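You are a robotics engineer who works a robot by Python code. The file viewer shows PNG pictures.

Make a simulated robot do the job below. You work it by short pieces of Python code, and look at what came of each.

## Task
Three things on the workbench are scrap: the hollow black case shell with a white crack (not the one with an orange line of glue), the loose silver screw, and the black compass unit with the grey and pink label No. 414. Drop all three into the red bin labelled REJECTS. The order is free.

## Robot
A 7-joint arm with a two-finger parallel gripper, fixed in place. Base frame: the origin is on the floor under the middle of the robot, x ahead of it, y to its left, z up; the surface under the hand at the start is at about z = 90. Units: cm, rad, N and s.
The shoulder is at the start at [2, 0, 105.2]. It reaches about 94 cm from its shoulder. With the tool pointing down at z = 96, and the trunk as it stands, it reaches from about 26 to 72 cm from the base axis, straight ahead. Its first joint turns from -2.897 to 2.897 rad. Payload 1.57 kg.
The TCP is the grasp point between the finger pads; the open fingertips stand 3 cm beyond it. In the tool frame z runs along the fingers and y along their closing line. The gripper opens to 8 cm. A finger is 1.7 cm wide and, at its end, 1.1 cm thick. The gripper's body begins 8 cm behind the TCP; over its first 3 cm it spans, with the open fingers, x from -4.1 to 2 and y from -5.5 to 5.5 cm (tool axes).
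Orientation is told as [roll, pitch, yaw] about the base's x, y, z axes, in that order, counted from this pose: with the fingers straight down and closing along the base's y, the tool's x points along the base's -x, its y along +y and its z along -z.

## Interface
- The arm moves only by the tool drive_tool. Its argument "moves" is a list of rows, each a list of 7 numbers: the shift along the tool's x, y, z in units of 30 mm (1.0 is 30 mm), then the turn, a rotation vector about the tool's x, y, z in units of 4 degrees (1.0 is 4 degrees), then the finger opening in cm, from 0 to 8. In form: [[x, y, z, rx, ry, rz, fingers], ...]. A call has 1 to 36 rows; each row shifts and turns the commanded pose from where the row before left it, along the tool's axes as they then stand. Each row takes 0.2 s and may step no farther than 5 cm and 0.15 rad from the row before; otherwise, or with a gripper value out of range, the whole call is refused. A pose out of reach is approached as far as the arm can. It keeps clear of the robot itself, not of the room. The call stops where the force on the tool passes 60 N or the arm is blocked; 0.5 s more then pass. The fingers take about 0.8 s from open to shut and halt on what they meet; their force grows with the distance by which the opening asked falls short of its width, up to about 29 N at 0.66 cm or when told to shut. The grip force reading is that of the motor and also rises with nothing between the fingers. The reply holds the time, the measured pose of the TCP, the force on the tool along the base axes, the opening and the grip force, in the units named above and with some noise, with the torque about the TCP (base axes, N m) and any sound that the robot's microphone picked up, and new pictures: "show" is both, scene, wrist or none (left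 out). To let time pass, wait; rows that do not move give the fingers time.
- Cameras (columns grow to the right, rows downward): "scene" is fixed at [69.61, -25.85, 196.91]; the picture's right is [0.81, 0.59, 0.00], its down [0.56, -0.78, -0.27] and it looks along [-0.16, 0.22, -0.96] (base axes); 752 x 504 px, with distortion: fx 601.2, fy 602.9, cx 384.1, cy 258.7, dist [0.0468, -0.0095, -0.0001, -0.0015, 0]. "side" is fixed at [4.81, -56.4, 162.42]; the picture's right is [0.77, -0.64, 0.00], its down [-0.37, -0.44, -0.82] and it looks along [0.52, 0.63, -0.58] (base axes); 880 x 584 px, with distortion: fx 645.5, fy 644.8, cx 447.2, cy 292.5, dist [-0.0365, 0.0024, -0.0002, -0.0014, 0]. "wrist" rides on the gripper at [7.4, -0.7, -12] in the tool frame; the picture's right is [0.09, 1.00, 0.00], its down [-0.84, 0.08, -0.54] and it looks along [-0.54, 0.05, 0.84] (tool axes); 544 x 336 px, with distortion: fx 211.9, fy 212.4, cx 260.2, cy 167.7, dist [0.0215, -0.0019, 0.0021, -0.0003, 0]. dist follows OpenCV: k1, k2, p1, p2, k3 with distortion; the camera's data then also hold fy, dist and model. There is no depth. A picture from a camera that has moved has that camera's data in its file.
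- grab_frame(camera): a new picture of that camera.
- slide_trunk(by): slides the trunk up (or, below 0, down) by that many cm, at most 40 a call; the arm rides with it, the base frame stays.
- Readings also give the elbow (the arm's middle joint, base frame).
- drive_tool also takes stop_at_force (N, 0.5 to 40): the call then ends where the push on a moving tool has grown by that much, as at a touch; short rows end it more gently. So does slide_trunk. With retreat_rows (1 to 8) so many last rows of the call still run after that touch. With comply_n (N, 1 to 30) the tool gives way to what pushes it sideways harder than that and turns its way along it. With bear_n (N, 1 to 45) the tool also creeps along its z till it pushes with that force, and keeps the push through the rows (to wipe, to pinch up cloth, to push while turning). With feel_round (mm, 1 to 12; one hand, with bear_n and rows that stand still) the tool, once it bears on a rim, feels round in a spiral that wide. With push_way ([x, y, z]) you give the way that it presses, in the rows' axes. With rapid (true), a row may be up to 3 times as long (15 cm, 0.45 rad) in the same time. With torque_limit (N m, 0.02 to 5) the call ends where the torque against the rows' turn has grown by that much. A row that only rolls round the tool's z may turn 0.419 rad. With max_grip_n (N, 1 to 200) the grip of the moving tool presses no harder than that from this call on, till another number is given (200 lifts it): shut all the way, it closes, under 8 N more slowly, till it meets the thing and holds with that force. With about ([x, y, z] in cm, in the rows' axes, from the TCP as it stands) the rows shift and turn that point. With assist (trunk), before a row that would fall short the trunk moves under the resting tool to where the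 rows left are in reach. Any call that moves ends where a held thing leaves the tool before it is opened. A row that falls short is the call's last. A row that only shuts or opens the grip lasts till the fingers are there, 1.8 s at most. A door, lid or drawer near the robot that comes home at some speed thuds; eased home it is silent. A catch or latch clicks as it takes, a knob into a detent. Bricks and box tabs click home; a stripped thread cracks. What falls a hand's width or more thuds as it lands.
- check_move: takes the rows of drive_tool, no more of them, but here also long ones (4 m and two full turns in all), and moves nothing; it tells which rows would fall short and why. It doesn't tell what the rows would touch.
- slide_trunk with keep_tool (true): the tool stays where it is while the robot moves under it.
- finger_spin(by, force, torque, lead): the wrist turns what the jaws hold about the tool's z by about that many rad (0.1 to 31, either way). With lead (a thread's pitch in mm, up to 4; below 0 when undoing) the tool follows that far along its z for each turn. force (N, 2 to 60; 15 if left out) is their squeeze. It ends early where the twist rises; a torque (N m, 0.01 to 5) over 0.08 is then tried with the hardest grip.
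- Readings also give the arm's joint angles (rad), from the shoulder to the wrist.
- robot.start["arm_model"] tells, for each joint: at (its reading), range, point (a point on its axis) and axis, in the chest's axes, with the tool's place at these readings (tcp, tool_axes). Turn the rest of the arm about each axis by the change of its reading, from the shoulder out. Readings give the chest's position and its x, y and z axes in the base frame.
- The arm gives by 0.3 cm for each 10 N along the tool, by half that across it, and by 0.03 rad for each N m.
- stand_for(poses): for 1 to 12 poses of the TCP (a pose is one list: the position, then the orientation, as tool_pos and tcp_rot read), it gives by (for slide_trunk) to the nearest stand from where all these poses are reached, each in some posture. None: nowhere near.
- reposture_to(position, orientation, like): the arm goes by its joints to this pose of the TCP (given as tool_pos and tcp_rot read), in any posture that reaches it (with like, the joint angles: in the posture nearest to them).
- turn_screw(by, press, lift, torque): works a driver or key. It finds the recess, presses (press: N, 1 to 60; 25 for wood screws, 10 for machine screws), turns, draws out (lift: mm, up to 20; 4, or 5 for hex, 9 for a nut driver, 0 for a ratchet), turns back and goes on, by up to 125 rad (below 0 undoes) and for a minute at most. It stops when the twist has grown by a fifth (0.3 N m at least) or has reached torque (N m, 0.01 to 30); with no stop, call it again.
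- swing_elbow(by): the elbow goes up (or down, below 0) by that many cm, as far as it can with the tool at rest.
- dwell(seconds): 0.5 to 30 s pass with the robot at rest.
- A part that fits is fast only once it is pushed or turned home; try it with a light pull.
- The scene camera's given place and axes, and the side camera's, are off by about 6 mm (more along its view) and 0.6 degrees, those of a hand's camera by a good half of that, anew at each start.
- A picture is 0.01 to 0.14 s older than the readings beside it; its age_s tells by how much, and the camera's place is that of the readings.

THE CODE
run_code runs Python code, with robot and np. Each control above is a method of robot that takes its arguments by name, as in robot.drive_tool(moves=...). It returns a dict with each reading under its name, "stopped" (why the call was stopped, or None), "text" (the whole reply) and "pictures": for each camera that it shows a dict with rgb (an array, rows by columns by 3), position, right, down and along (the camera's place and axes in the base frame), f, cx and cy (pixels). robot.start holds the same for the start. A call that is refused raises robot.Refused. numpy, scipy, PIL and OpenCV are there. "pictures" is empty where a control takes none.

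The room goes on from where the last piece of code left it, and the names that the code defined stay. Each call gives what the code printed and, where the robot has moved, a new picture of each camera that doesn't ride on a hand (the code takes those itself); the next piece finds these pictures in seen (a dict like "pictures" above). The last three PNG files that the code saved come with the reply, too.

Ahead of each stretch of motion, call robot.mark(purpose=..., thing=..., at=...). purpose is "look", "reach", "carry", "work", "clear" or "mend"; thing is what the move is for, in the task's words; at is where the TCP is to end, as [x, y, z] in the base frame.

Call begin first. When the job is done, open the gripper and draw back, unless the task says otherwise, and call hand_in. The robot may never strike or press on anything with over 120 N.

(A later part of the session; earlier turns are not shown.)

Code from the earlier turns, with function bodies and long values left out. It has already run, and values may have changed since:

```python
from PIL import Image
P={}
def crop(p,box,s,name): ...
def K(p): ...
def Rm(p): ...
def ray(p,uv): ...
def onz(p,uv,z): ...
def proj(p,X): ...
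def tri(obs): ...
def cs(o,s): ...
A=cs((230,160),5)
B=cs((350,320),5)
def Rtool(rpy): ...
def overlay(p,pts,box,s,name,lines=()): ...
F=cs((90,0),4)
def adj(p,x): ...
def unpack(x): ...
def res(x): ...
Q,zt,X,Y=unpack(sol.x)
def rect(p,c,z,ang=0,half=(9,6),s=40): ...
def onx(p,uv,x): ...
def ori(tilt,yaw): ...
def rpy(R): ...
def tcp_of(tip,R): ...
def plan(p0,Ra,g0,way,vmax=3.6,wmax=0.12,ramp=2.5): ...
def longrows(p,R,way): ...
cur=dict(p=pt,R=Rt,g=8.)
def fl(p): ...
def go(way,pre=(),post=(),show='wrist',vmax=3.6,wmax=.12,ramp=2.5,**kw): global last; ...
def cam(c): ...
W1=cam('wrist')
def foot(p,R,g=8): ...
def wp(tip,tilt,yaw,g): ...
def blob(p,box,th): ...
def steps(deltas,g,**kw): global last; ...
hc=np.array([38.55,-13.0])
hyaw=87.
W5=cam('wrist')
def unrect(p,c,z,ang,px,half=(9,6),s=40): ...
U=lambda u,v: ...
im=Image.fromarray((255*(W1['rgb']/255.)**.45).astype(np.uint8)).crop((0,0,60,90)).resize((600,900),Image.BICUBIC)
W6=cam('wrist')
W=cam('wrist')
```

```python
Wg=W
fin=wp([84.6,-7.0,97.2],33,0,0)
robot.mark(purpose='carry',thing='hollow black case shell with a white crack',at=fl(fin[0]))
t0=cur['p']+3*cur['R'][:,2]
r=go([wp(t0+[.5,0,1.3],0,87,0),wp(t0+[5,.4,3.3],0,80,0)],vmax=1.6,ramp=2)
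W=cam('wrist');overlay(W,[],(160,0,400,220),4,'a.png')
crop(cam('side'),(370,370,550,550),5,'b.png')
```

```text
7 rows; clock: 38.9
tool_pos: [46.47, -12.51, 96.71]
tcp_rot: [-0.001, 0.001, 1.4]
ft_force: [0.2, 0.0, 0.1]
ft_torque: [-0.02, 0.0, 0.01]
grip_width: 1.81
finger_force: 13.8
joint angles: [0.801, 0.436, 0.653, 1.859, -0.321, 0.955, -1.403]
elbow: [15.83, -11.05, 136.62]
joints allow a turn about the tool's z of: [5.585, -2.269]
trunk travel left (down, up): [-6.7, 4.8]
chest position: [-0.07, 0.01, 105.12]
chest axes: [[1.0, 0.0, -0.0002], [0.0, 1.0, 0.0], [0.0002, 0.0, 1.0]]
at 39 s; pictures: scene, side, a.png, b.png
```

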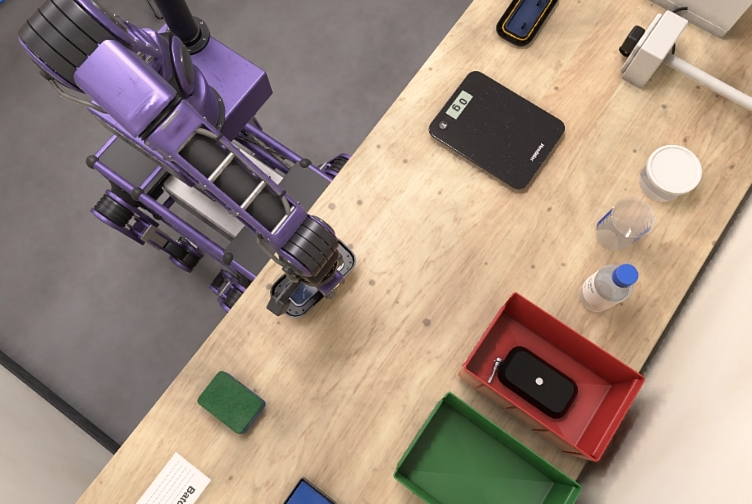

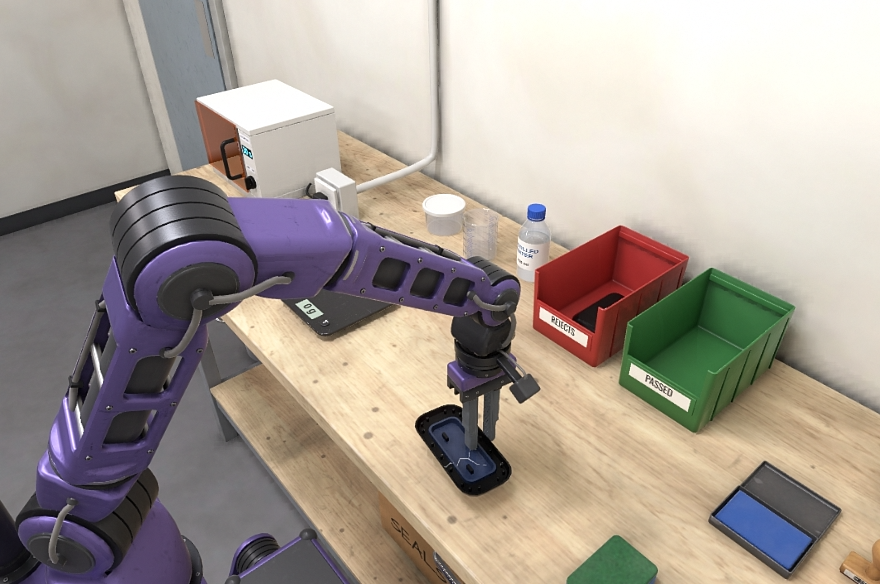

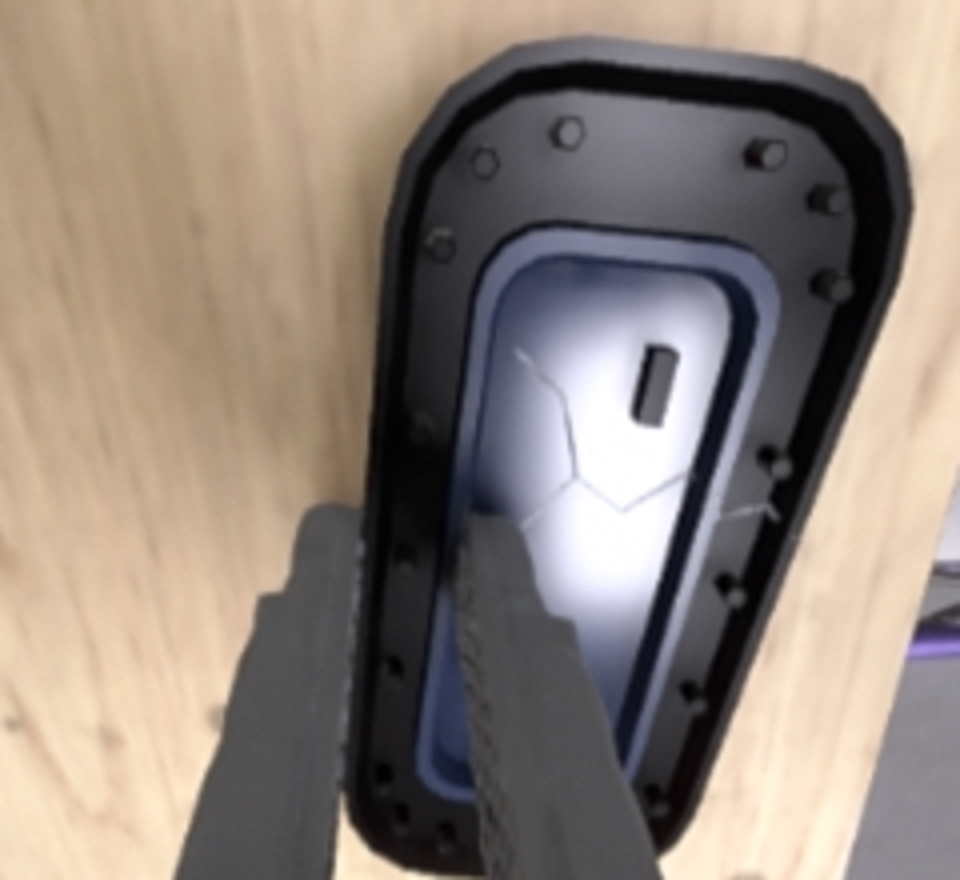

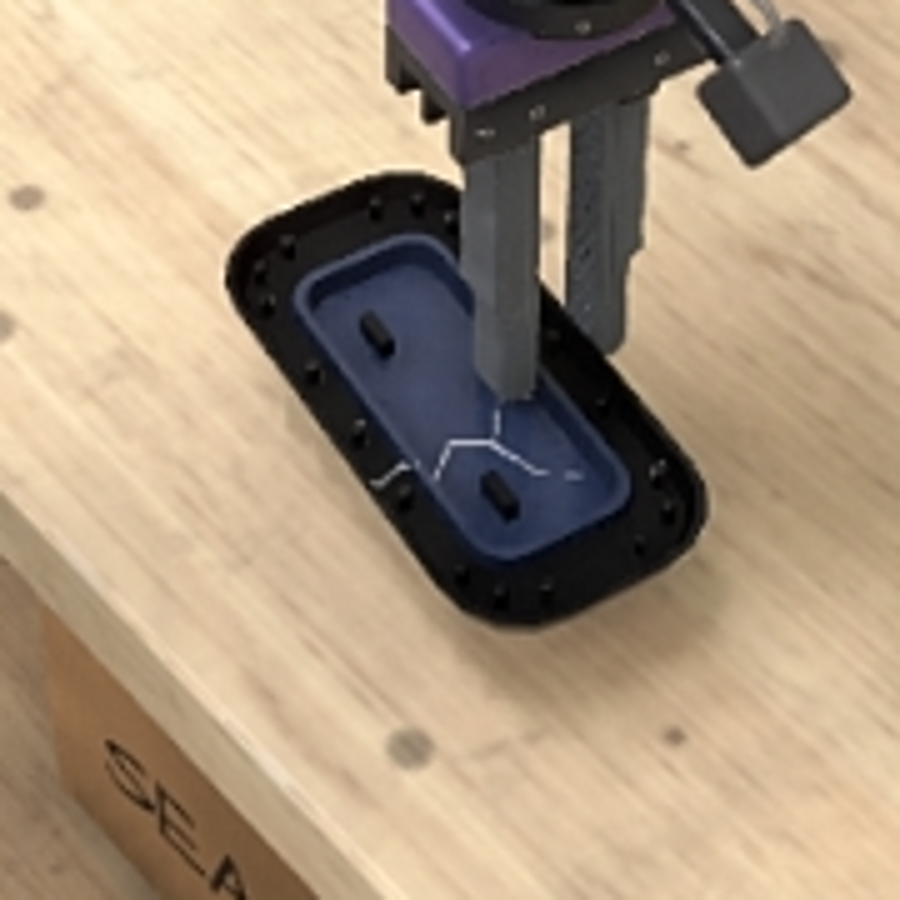

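```python
way=[wp([56,-10.3,100.5],5,45,0),wp([66,-8.2,106],17,12,0),wp([75,-7,107],28,0,0),wp([82.3,-6.9,104.3],33,0,0),wp([84.7,-6.9,96.8],34,0,0)]
rows,poses=plan(cur['p'],cur['R'],0,way,2.8);ck=robot.check_move(moves=rows)['text'];print(ck)
for p,R in poses[5:]: print(p+R@[7.8,3,3.2],p+R@[-7.9,-1,3.2],p+R@[-7.9,6.9,3.2],p+R@[2,-5,-8])
assert 'every row' in ck
robot.mark(purpose='carry',thing='hollow black case shell with a white crack',at=fl(way[-1][0]))
r=go(way,vmax=2.8)
W=cam('wrist');overlay(W,[],(0,0,544,336),2,'a.png')
crop(cam('side'),(460,160,720,380),4,'b.png')
```

```text
every row is in reach
[ 47.646 -14.32   99.116] [ 61.042  -5.284 100.298] [ 55.14   -0.032 100.298] [ 56.906 -15.948 110.721]
[ 49.116 -13.022 100.098] [ 63.427  -5.588 101.661] [ 58.16    0.3   101.661] [ 57.921 -15.88  111.82 ]
[ 50.552 -11.716 101.053] [ 65.563  -5.966 103.08 ] [ 60.99    0.476 103.08 ] [ 58.694 -15.748 112.908]
[ 52.072 -10.411 101.943] [ 67.556  -6.396 104.517] [ 63.724   0.513 104.517] [ 59.351 -15.522 113.942]
[ 53.814  -9.112 102.72 ] [ 69.534  -6.851 105.921] [ 66.476   0.433 105.921] [ 60.041 -15.175 114.867]
[ 55.948  -7.826 103.305] [ 71.659  -7.293 107.227] [ 69.391   0.274 107.227] [ 60.944 -14.68  115.599]
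[ 58.762  -6.55  103.537] [ 74.205  -7.655 108.311] [ 72.714   0.103 108.311] [ 62.354 -14.006 115.971]
[ 61.944  -5.346 103.487] [ 76.884  -7.878 109.22 ] [ 76.101  -0.016 109.22 ] [ 64.039 -13.177 116.031]
[ 65.168  -4.42  103.352] [ 79.503  -7.996 110.001] [ 79.268  -0.1   110.001] [ 65.915 -12.401 115.954]
[ 68.286  -3.998 103.155] [ 82.14   -7.998 110.541] [ 82.14   -0.098 110.541] [ 68.135 -11.998 115.767]
[ 71.2    -3.946 102.501] [ 84.768  -7.946 110.401] [ 84.768  -0.046 110.401] [ 70.577 -11.946 115.098]
[ 73.912  -3.913 101.322] [ 87.236  -7.913 109.627] [ 87.236  -0.013 109.627] [ 72.909 -11.913 113.895]
[76.149 -3.9   99.535] [ 89.298  -7.9   108.114] [ 89.298   0.    108.114] [ 74.886 -11.9   112.084]
[77.461 -3.9   97.088] [ 90.528  -7.9   105.791] [ 90.528  -0.    105.791] [ 76.08  -11.9   109.625]
[78.17  -3.9   94.441] [ 91.196  -7.9   103.206] [ 91.196   0.    103.206] [ 76.73  -11.9   106.971]
[78.334 -3.9   92.816] [ 91.351  -7.9   101.594] [ 91.351   0.    101.594] [ 76.881 -11.9   105.344]
[78.345 -3.9   92.272] [ 91.361  -7.9   101.052] [ 91.361   0.    101.052] [ 76.891 -11.9   104.801]
22 rows; clock: 43.9
tool_pos: [83.01, -6.86, 99.18]
tcp_rot: [-0.002, -0.594, 0.003]
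ft_force: [-0.1, -0.2, 0.0]
ft_torque: [-0.02, -0.07, 0.01]
grip_width: 1.8
finger_force: 14.2
joint angles: [0.195, 1.105, 0.325, 0.602, -0.281, 0.869, -0.021]
elbow: [35.43, -5.31, 118.2]
joints allow a turn about the tool's z of: [3.142, -3.142]
trunk travel left (down, up): [-6.7, 4.8]
chest position: [-0.08, 0.01, 105.14]
chest axes: [[1.0, 0.0, 0.0], [0.0, 1.0, 0.0], [0.0, 0.0, 1.0]]
at 44 s; pictures: scene, side, a.png, b.png
```

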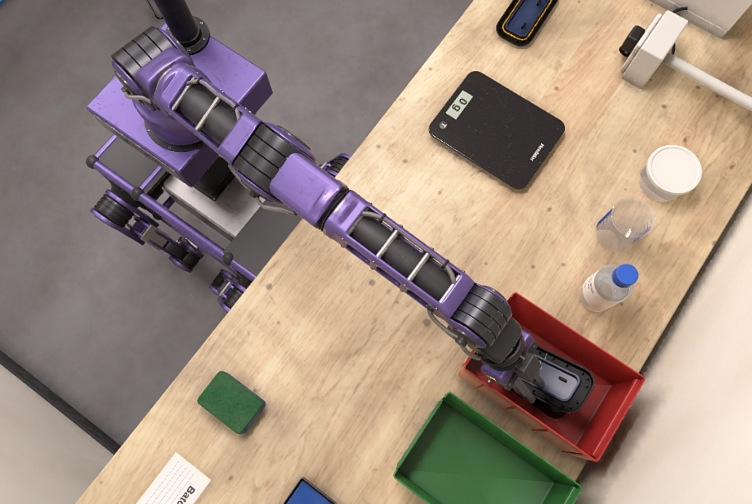

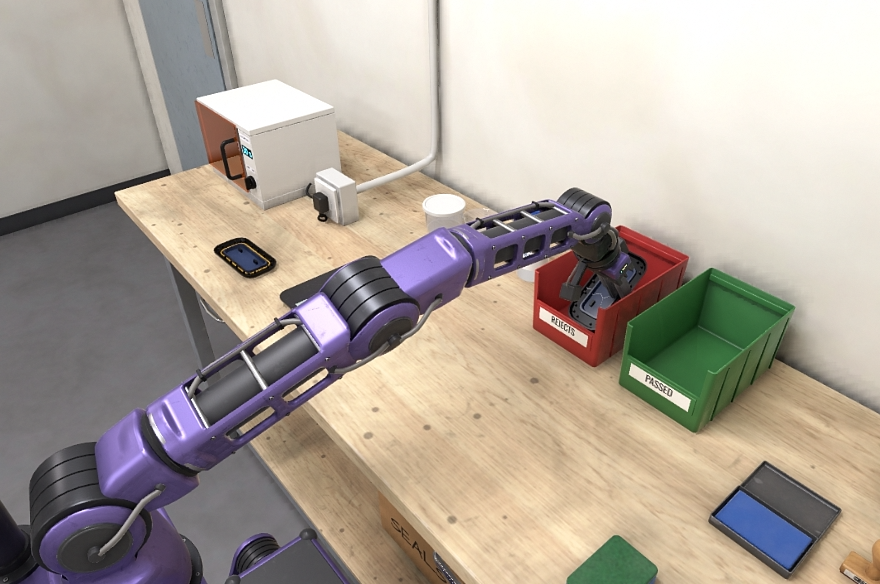

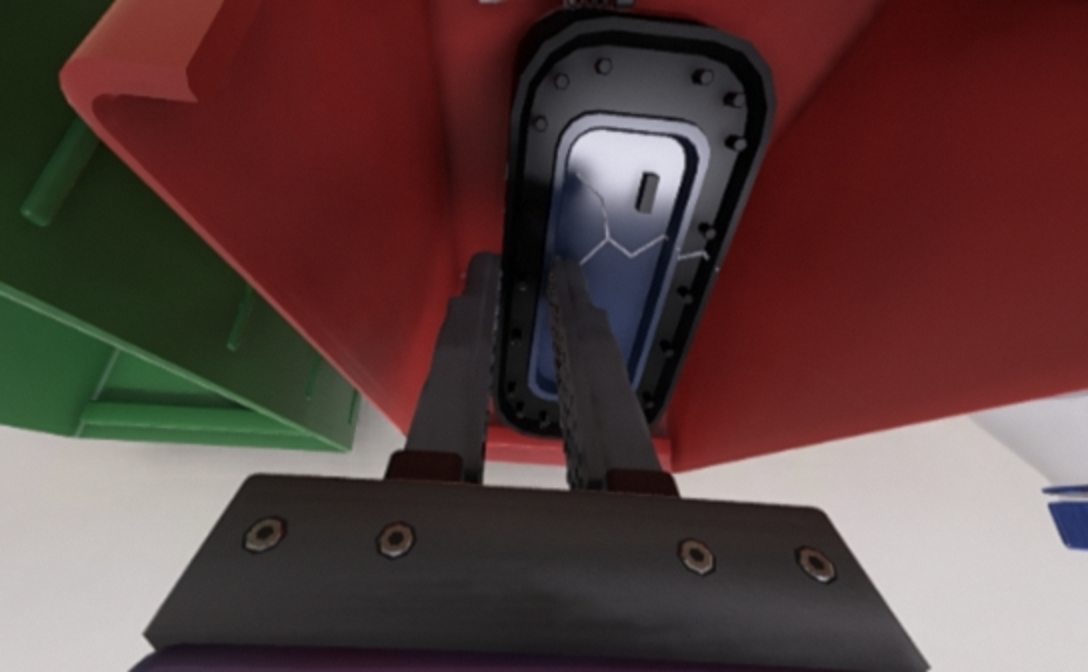

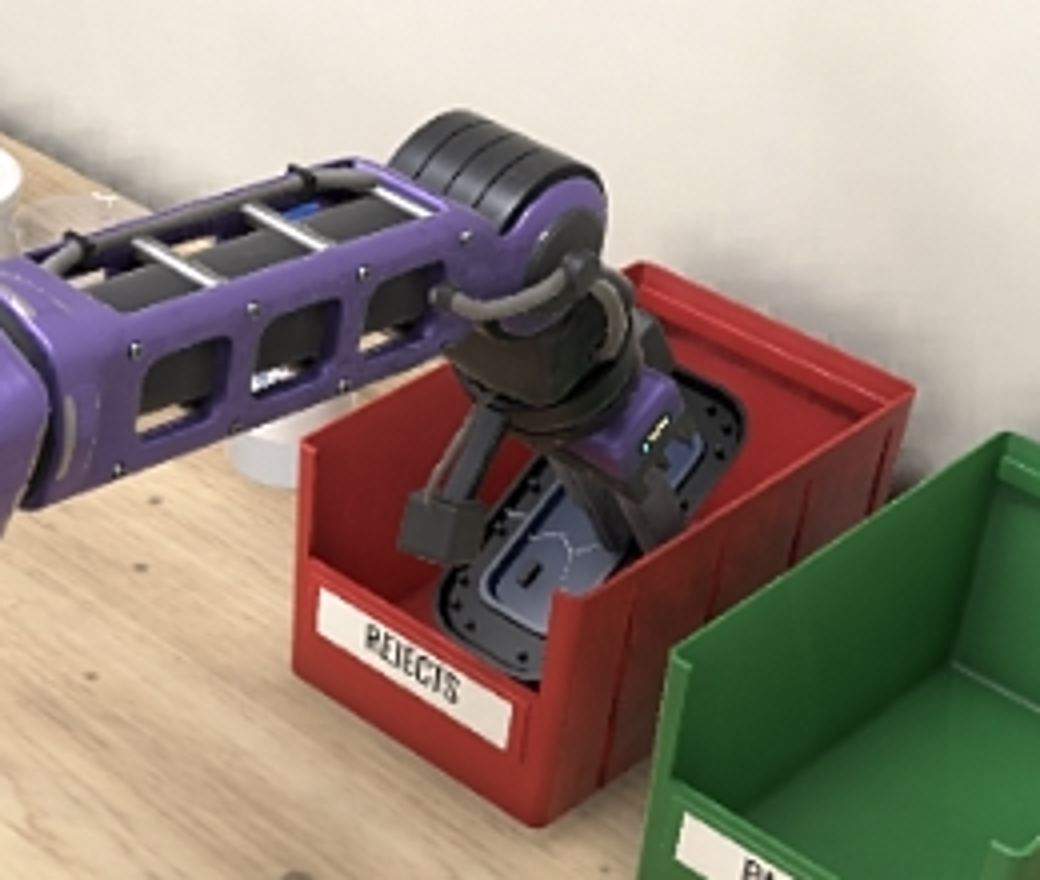

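```python
way=[wp([81,-6.3,104],33,0,3.3),wp([72,-4,110],25,0,6),wp([60,0,114],12,0,8)]
robot.mark(purpose='clear',thing='hollow black case shell with a white crack',at=fl(way[-1][0]))
rows,poses=plan(cur['p'],cur['R'],3.3,way);ck=robot.check_move(moves=rows)['text'];print(ck);assert 'every row' in ck
r=go(way,pre=[3.3,3.3])
W=cam('wrist');overlay(W,[],(0,0,544,336),2,'a.png')
S=cam('scene');crop(S,(440,270,660,480),5,'b.png')
Image.fromarray(np.hstack([P['scene']['rgb'],S['rgb']])).save('c.png')
```

```text
every row is in reach
14 rows; clock: 47.4
tool_pos: [59.4, -0.21, 116.84]
tcp_rot: [-0.001, -0.209, 0.0]
ft_force: [0.5, 0.2, 0.1]
ft_torque: [0.0, -0.01, 0.0]
grip_width: 7.96
finger_force: 0.1
joint angles: [0.258, 0.429, 0.391, 1.206, -0.182, 1.328, 0.11]
elbow: [19.99, -3.23, 136.39]
joints allow a turn about the tool's z of: [3.142, -3.316]
trunk travel left (down, up): [-6.7, 4.8]
chest position: [-0.08, 0.01, 105.17]
chest axes: [[1.0, 0.0, 0.0], [0.0, 1.0, 0.0], [0.0, 0.0, 1.0]]
at 47 s; pictures: scene, side, a.png, b.png, c.png
```

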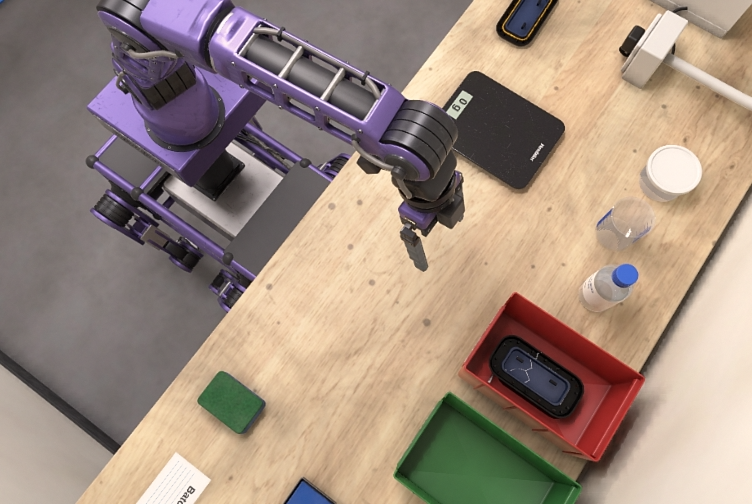

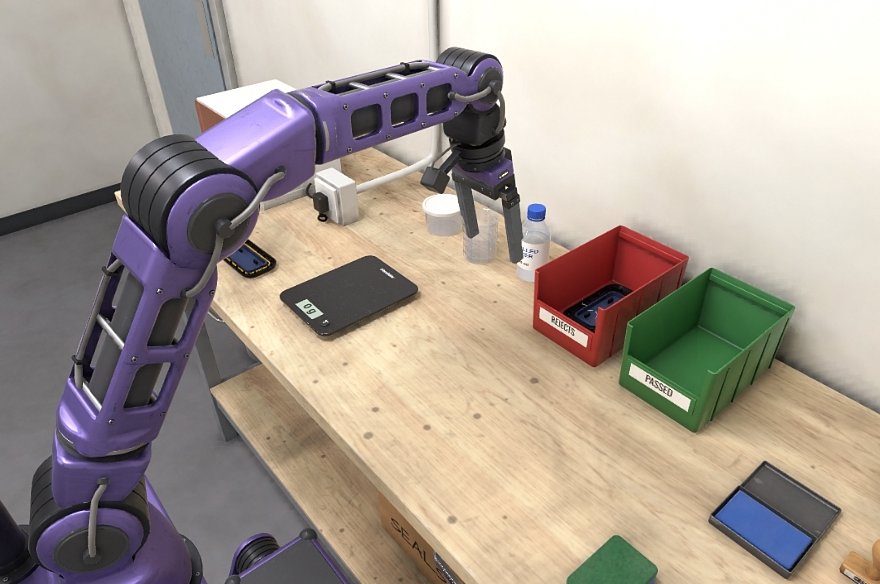

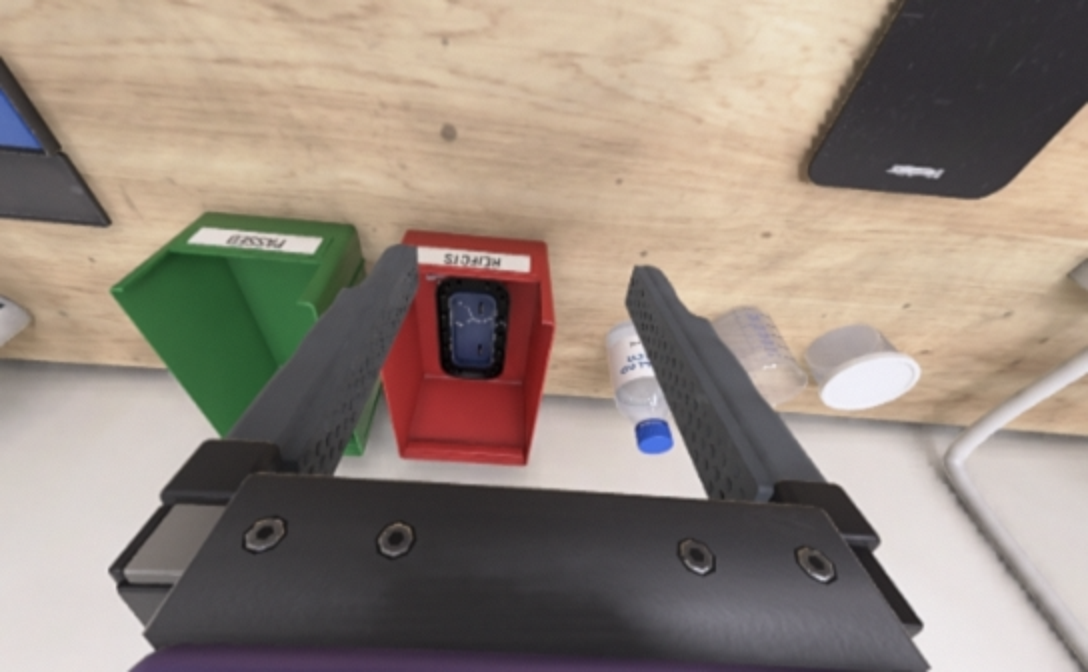

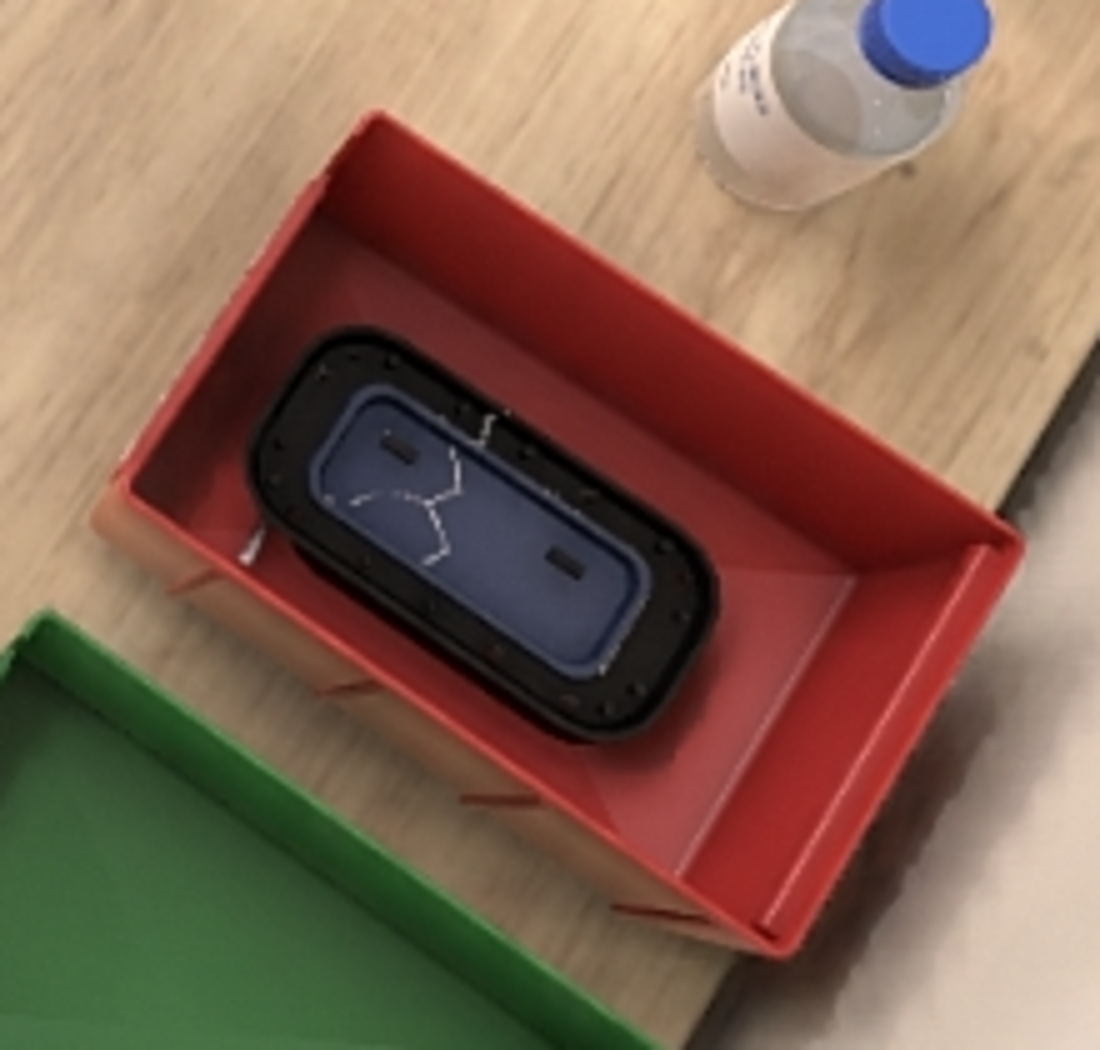

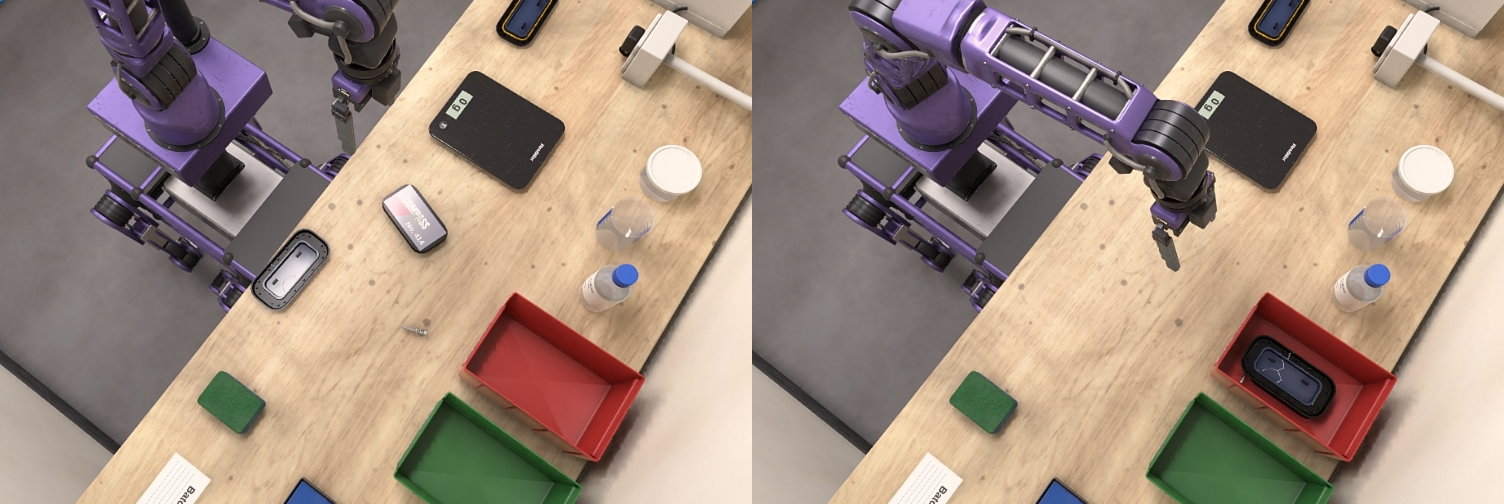

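Request:
hand_in()

```text
Handed in.
```

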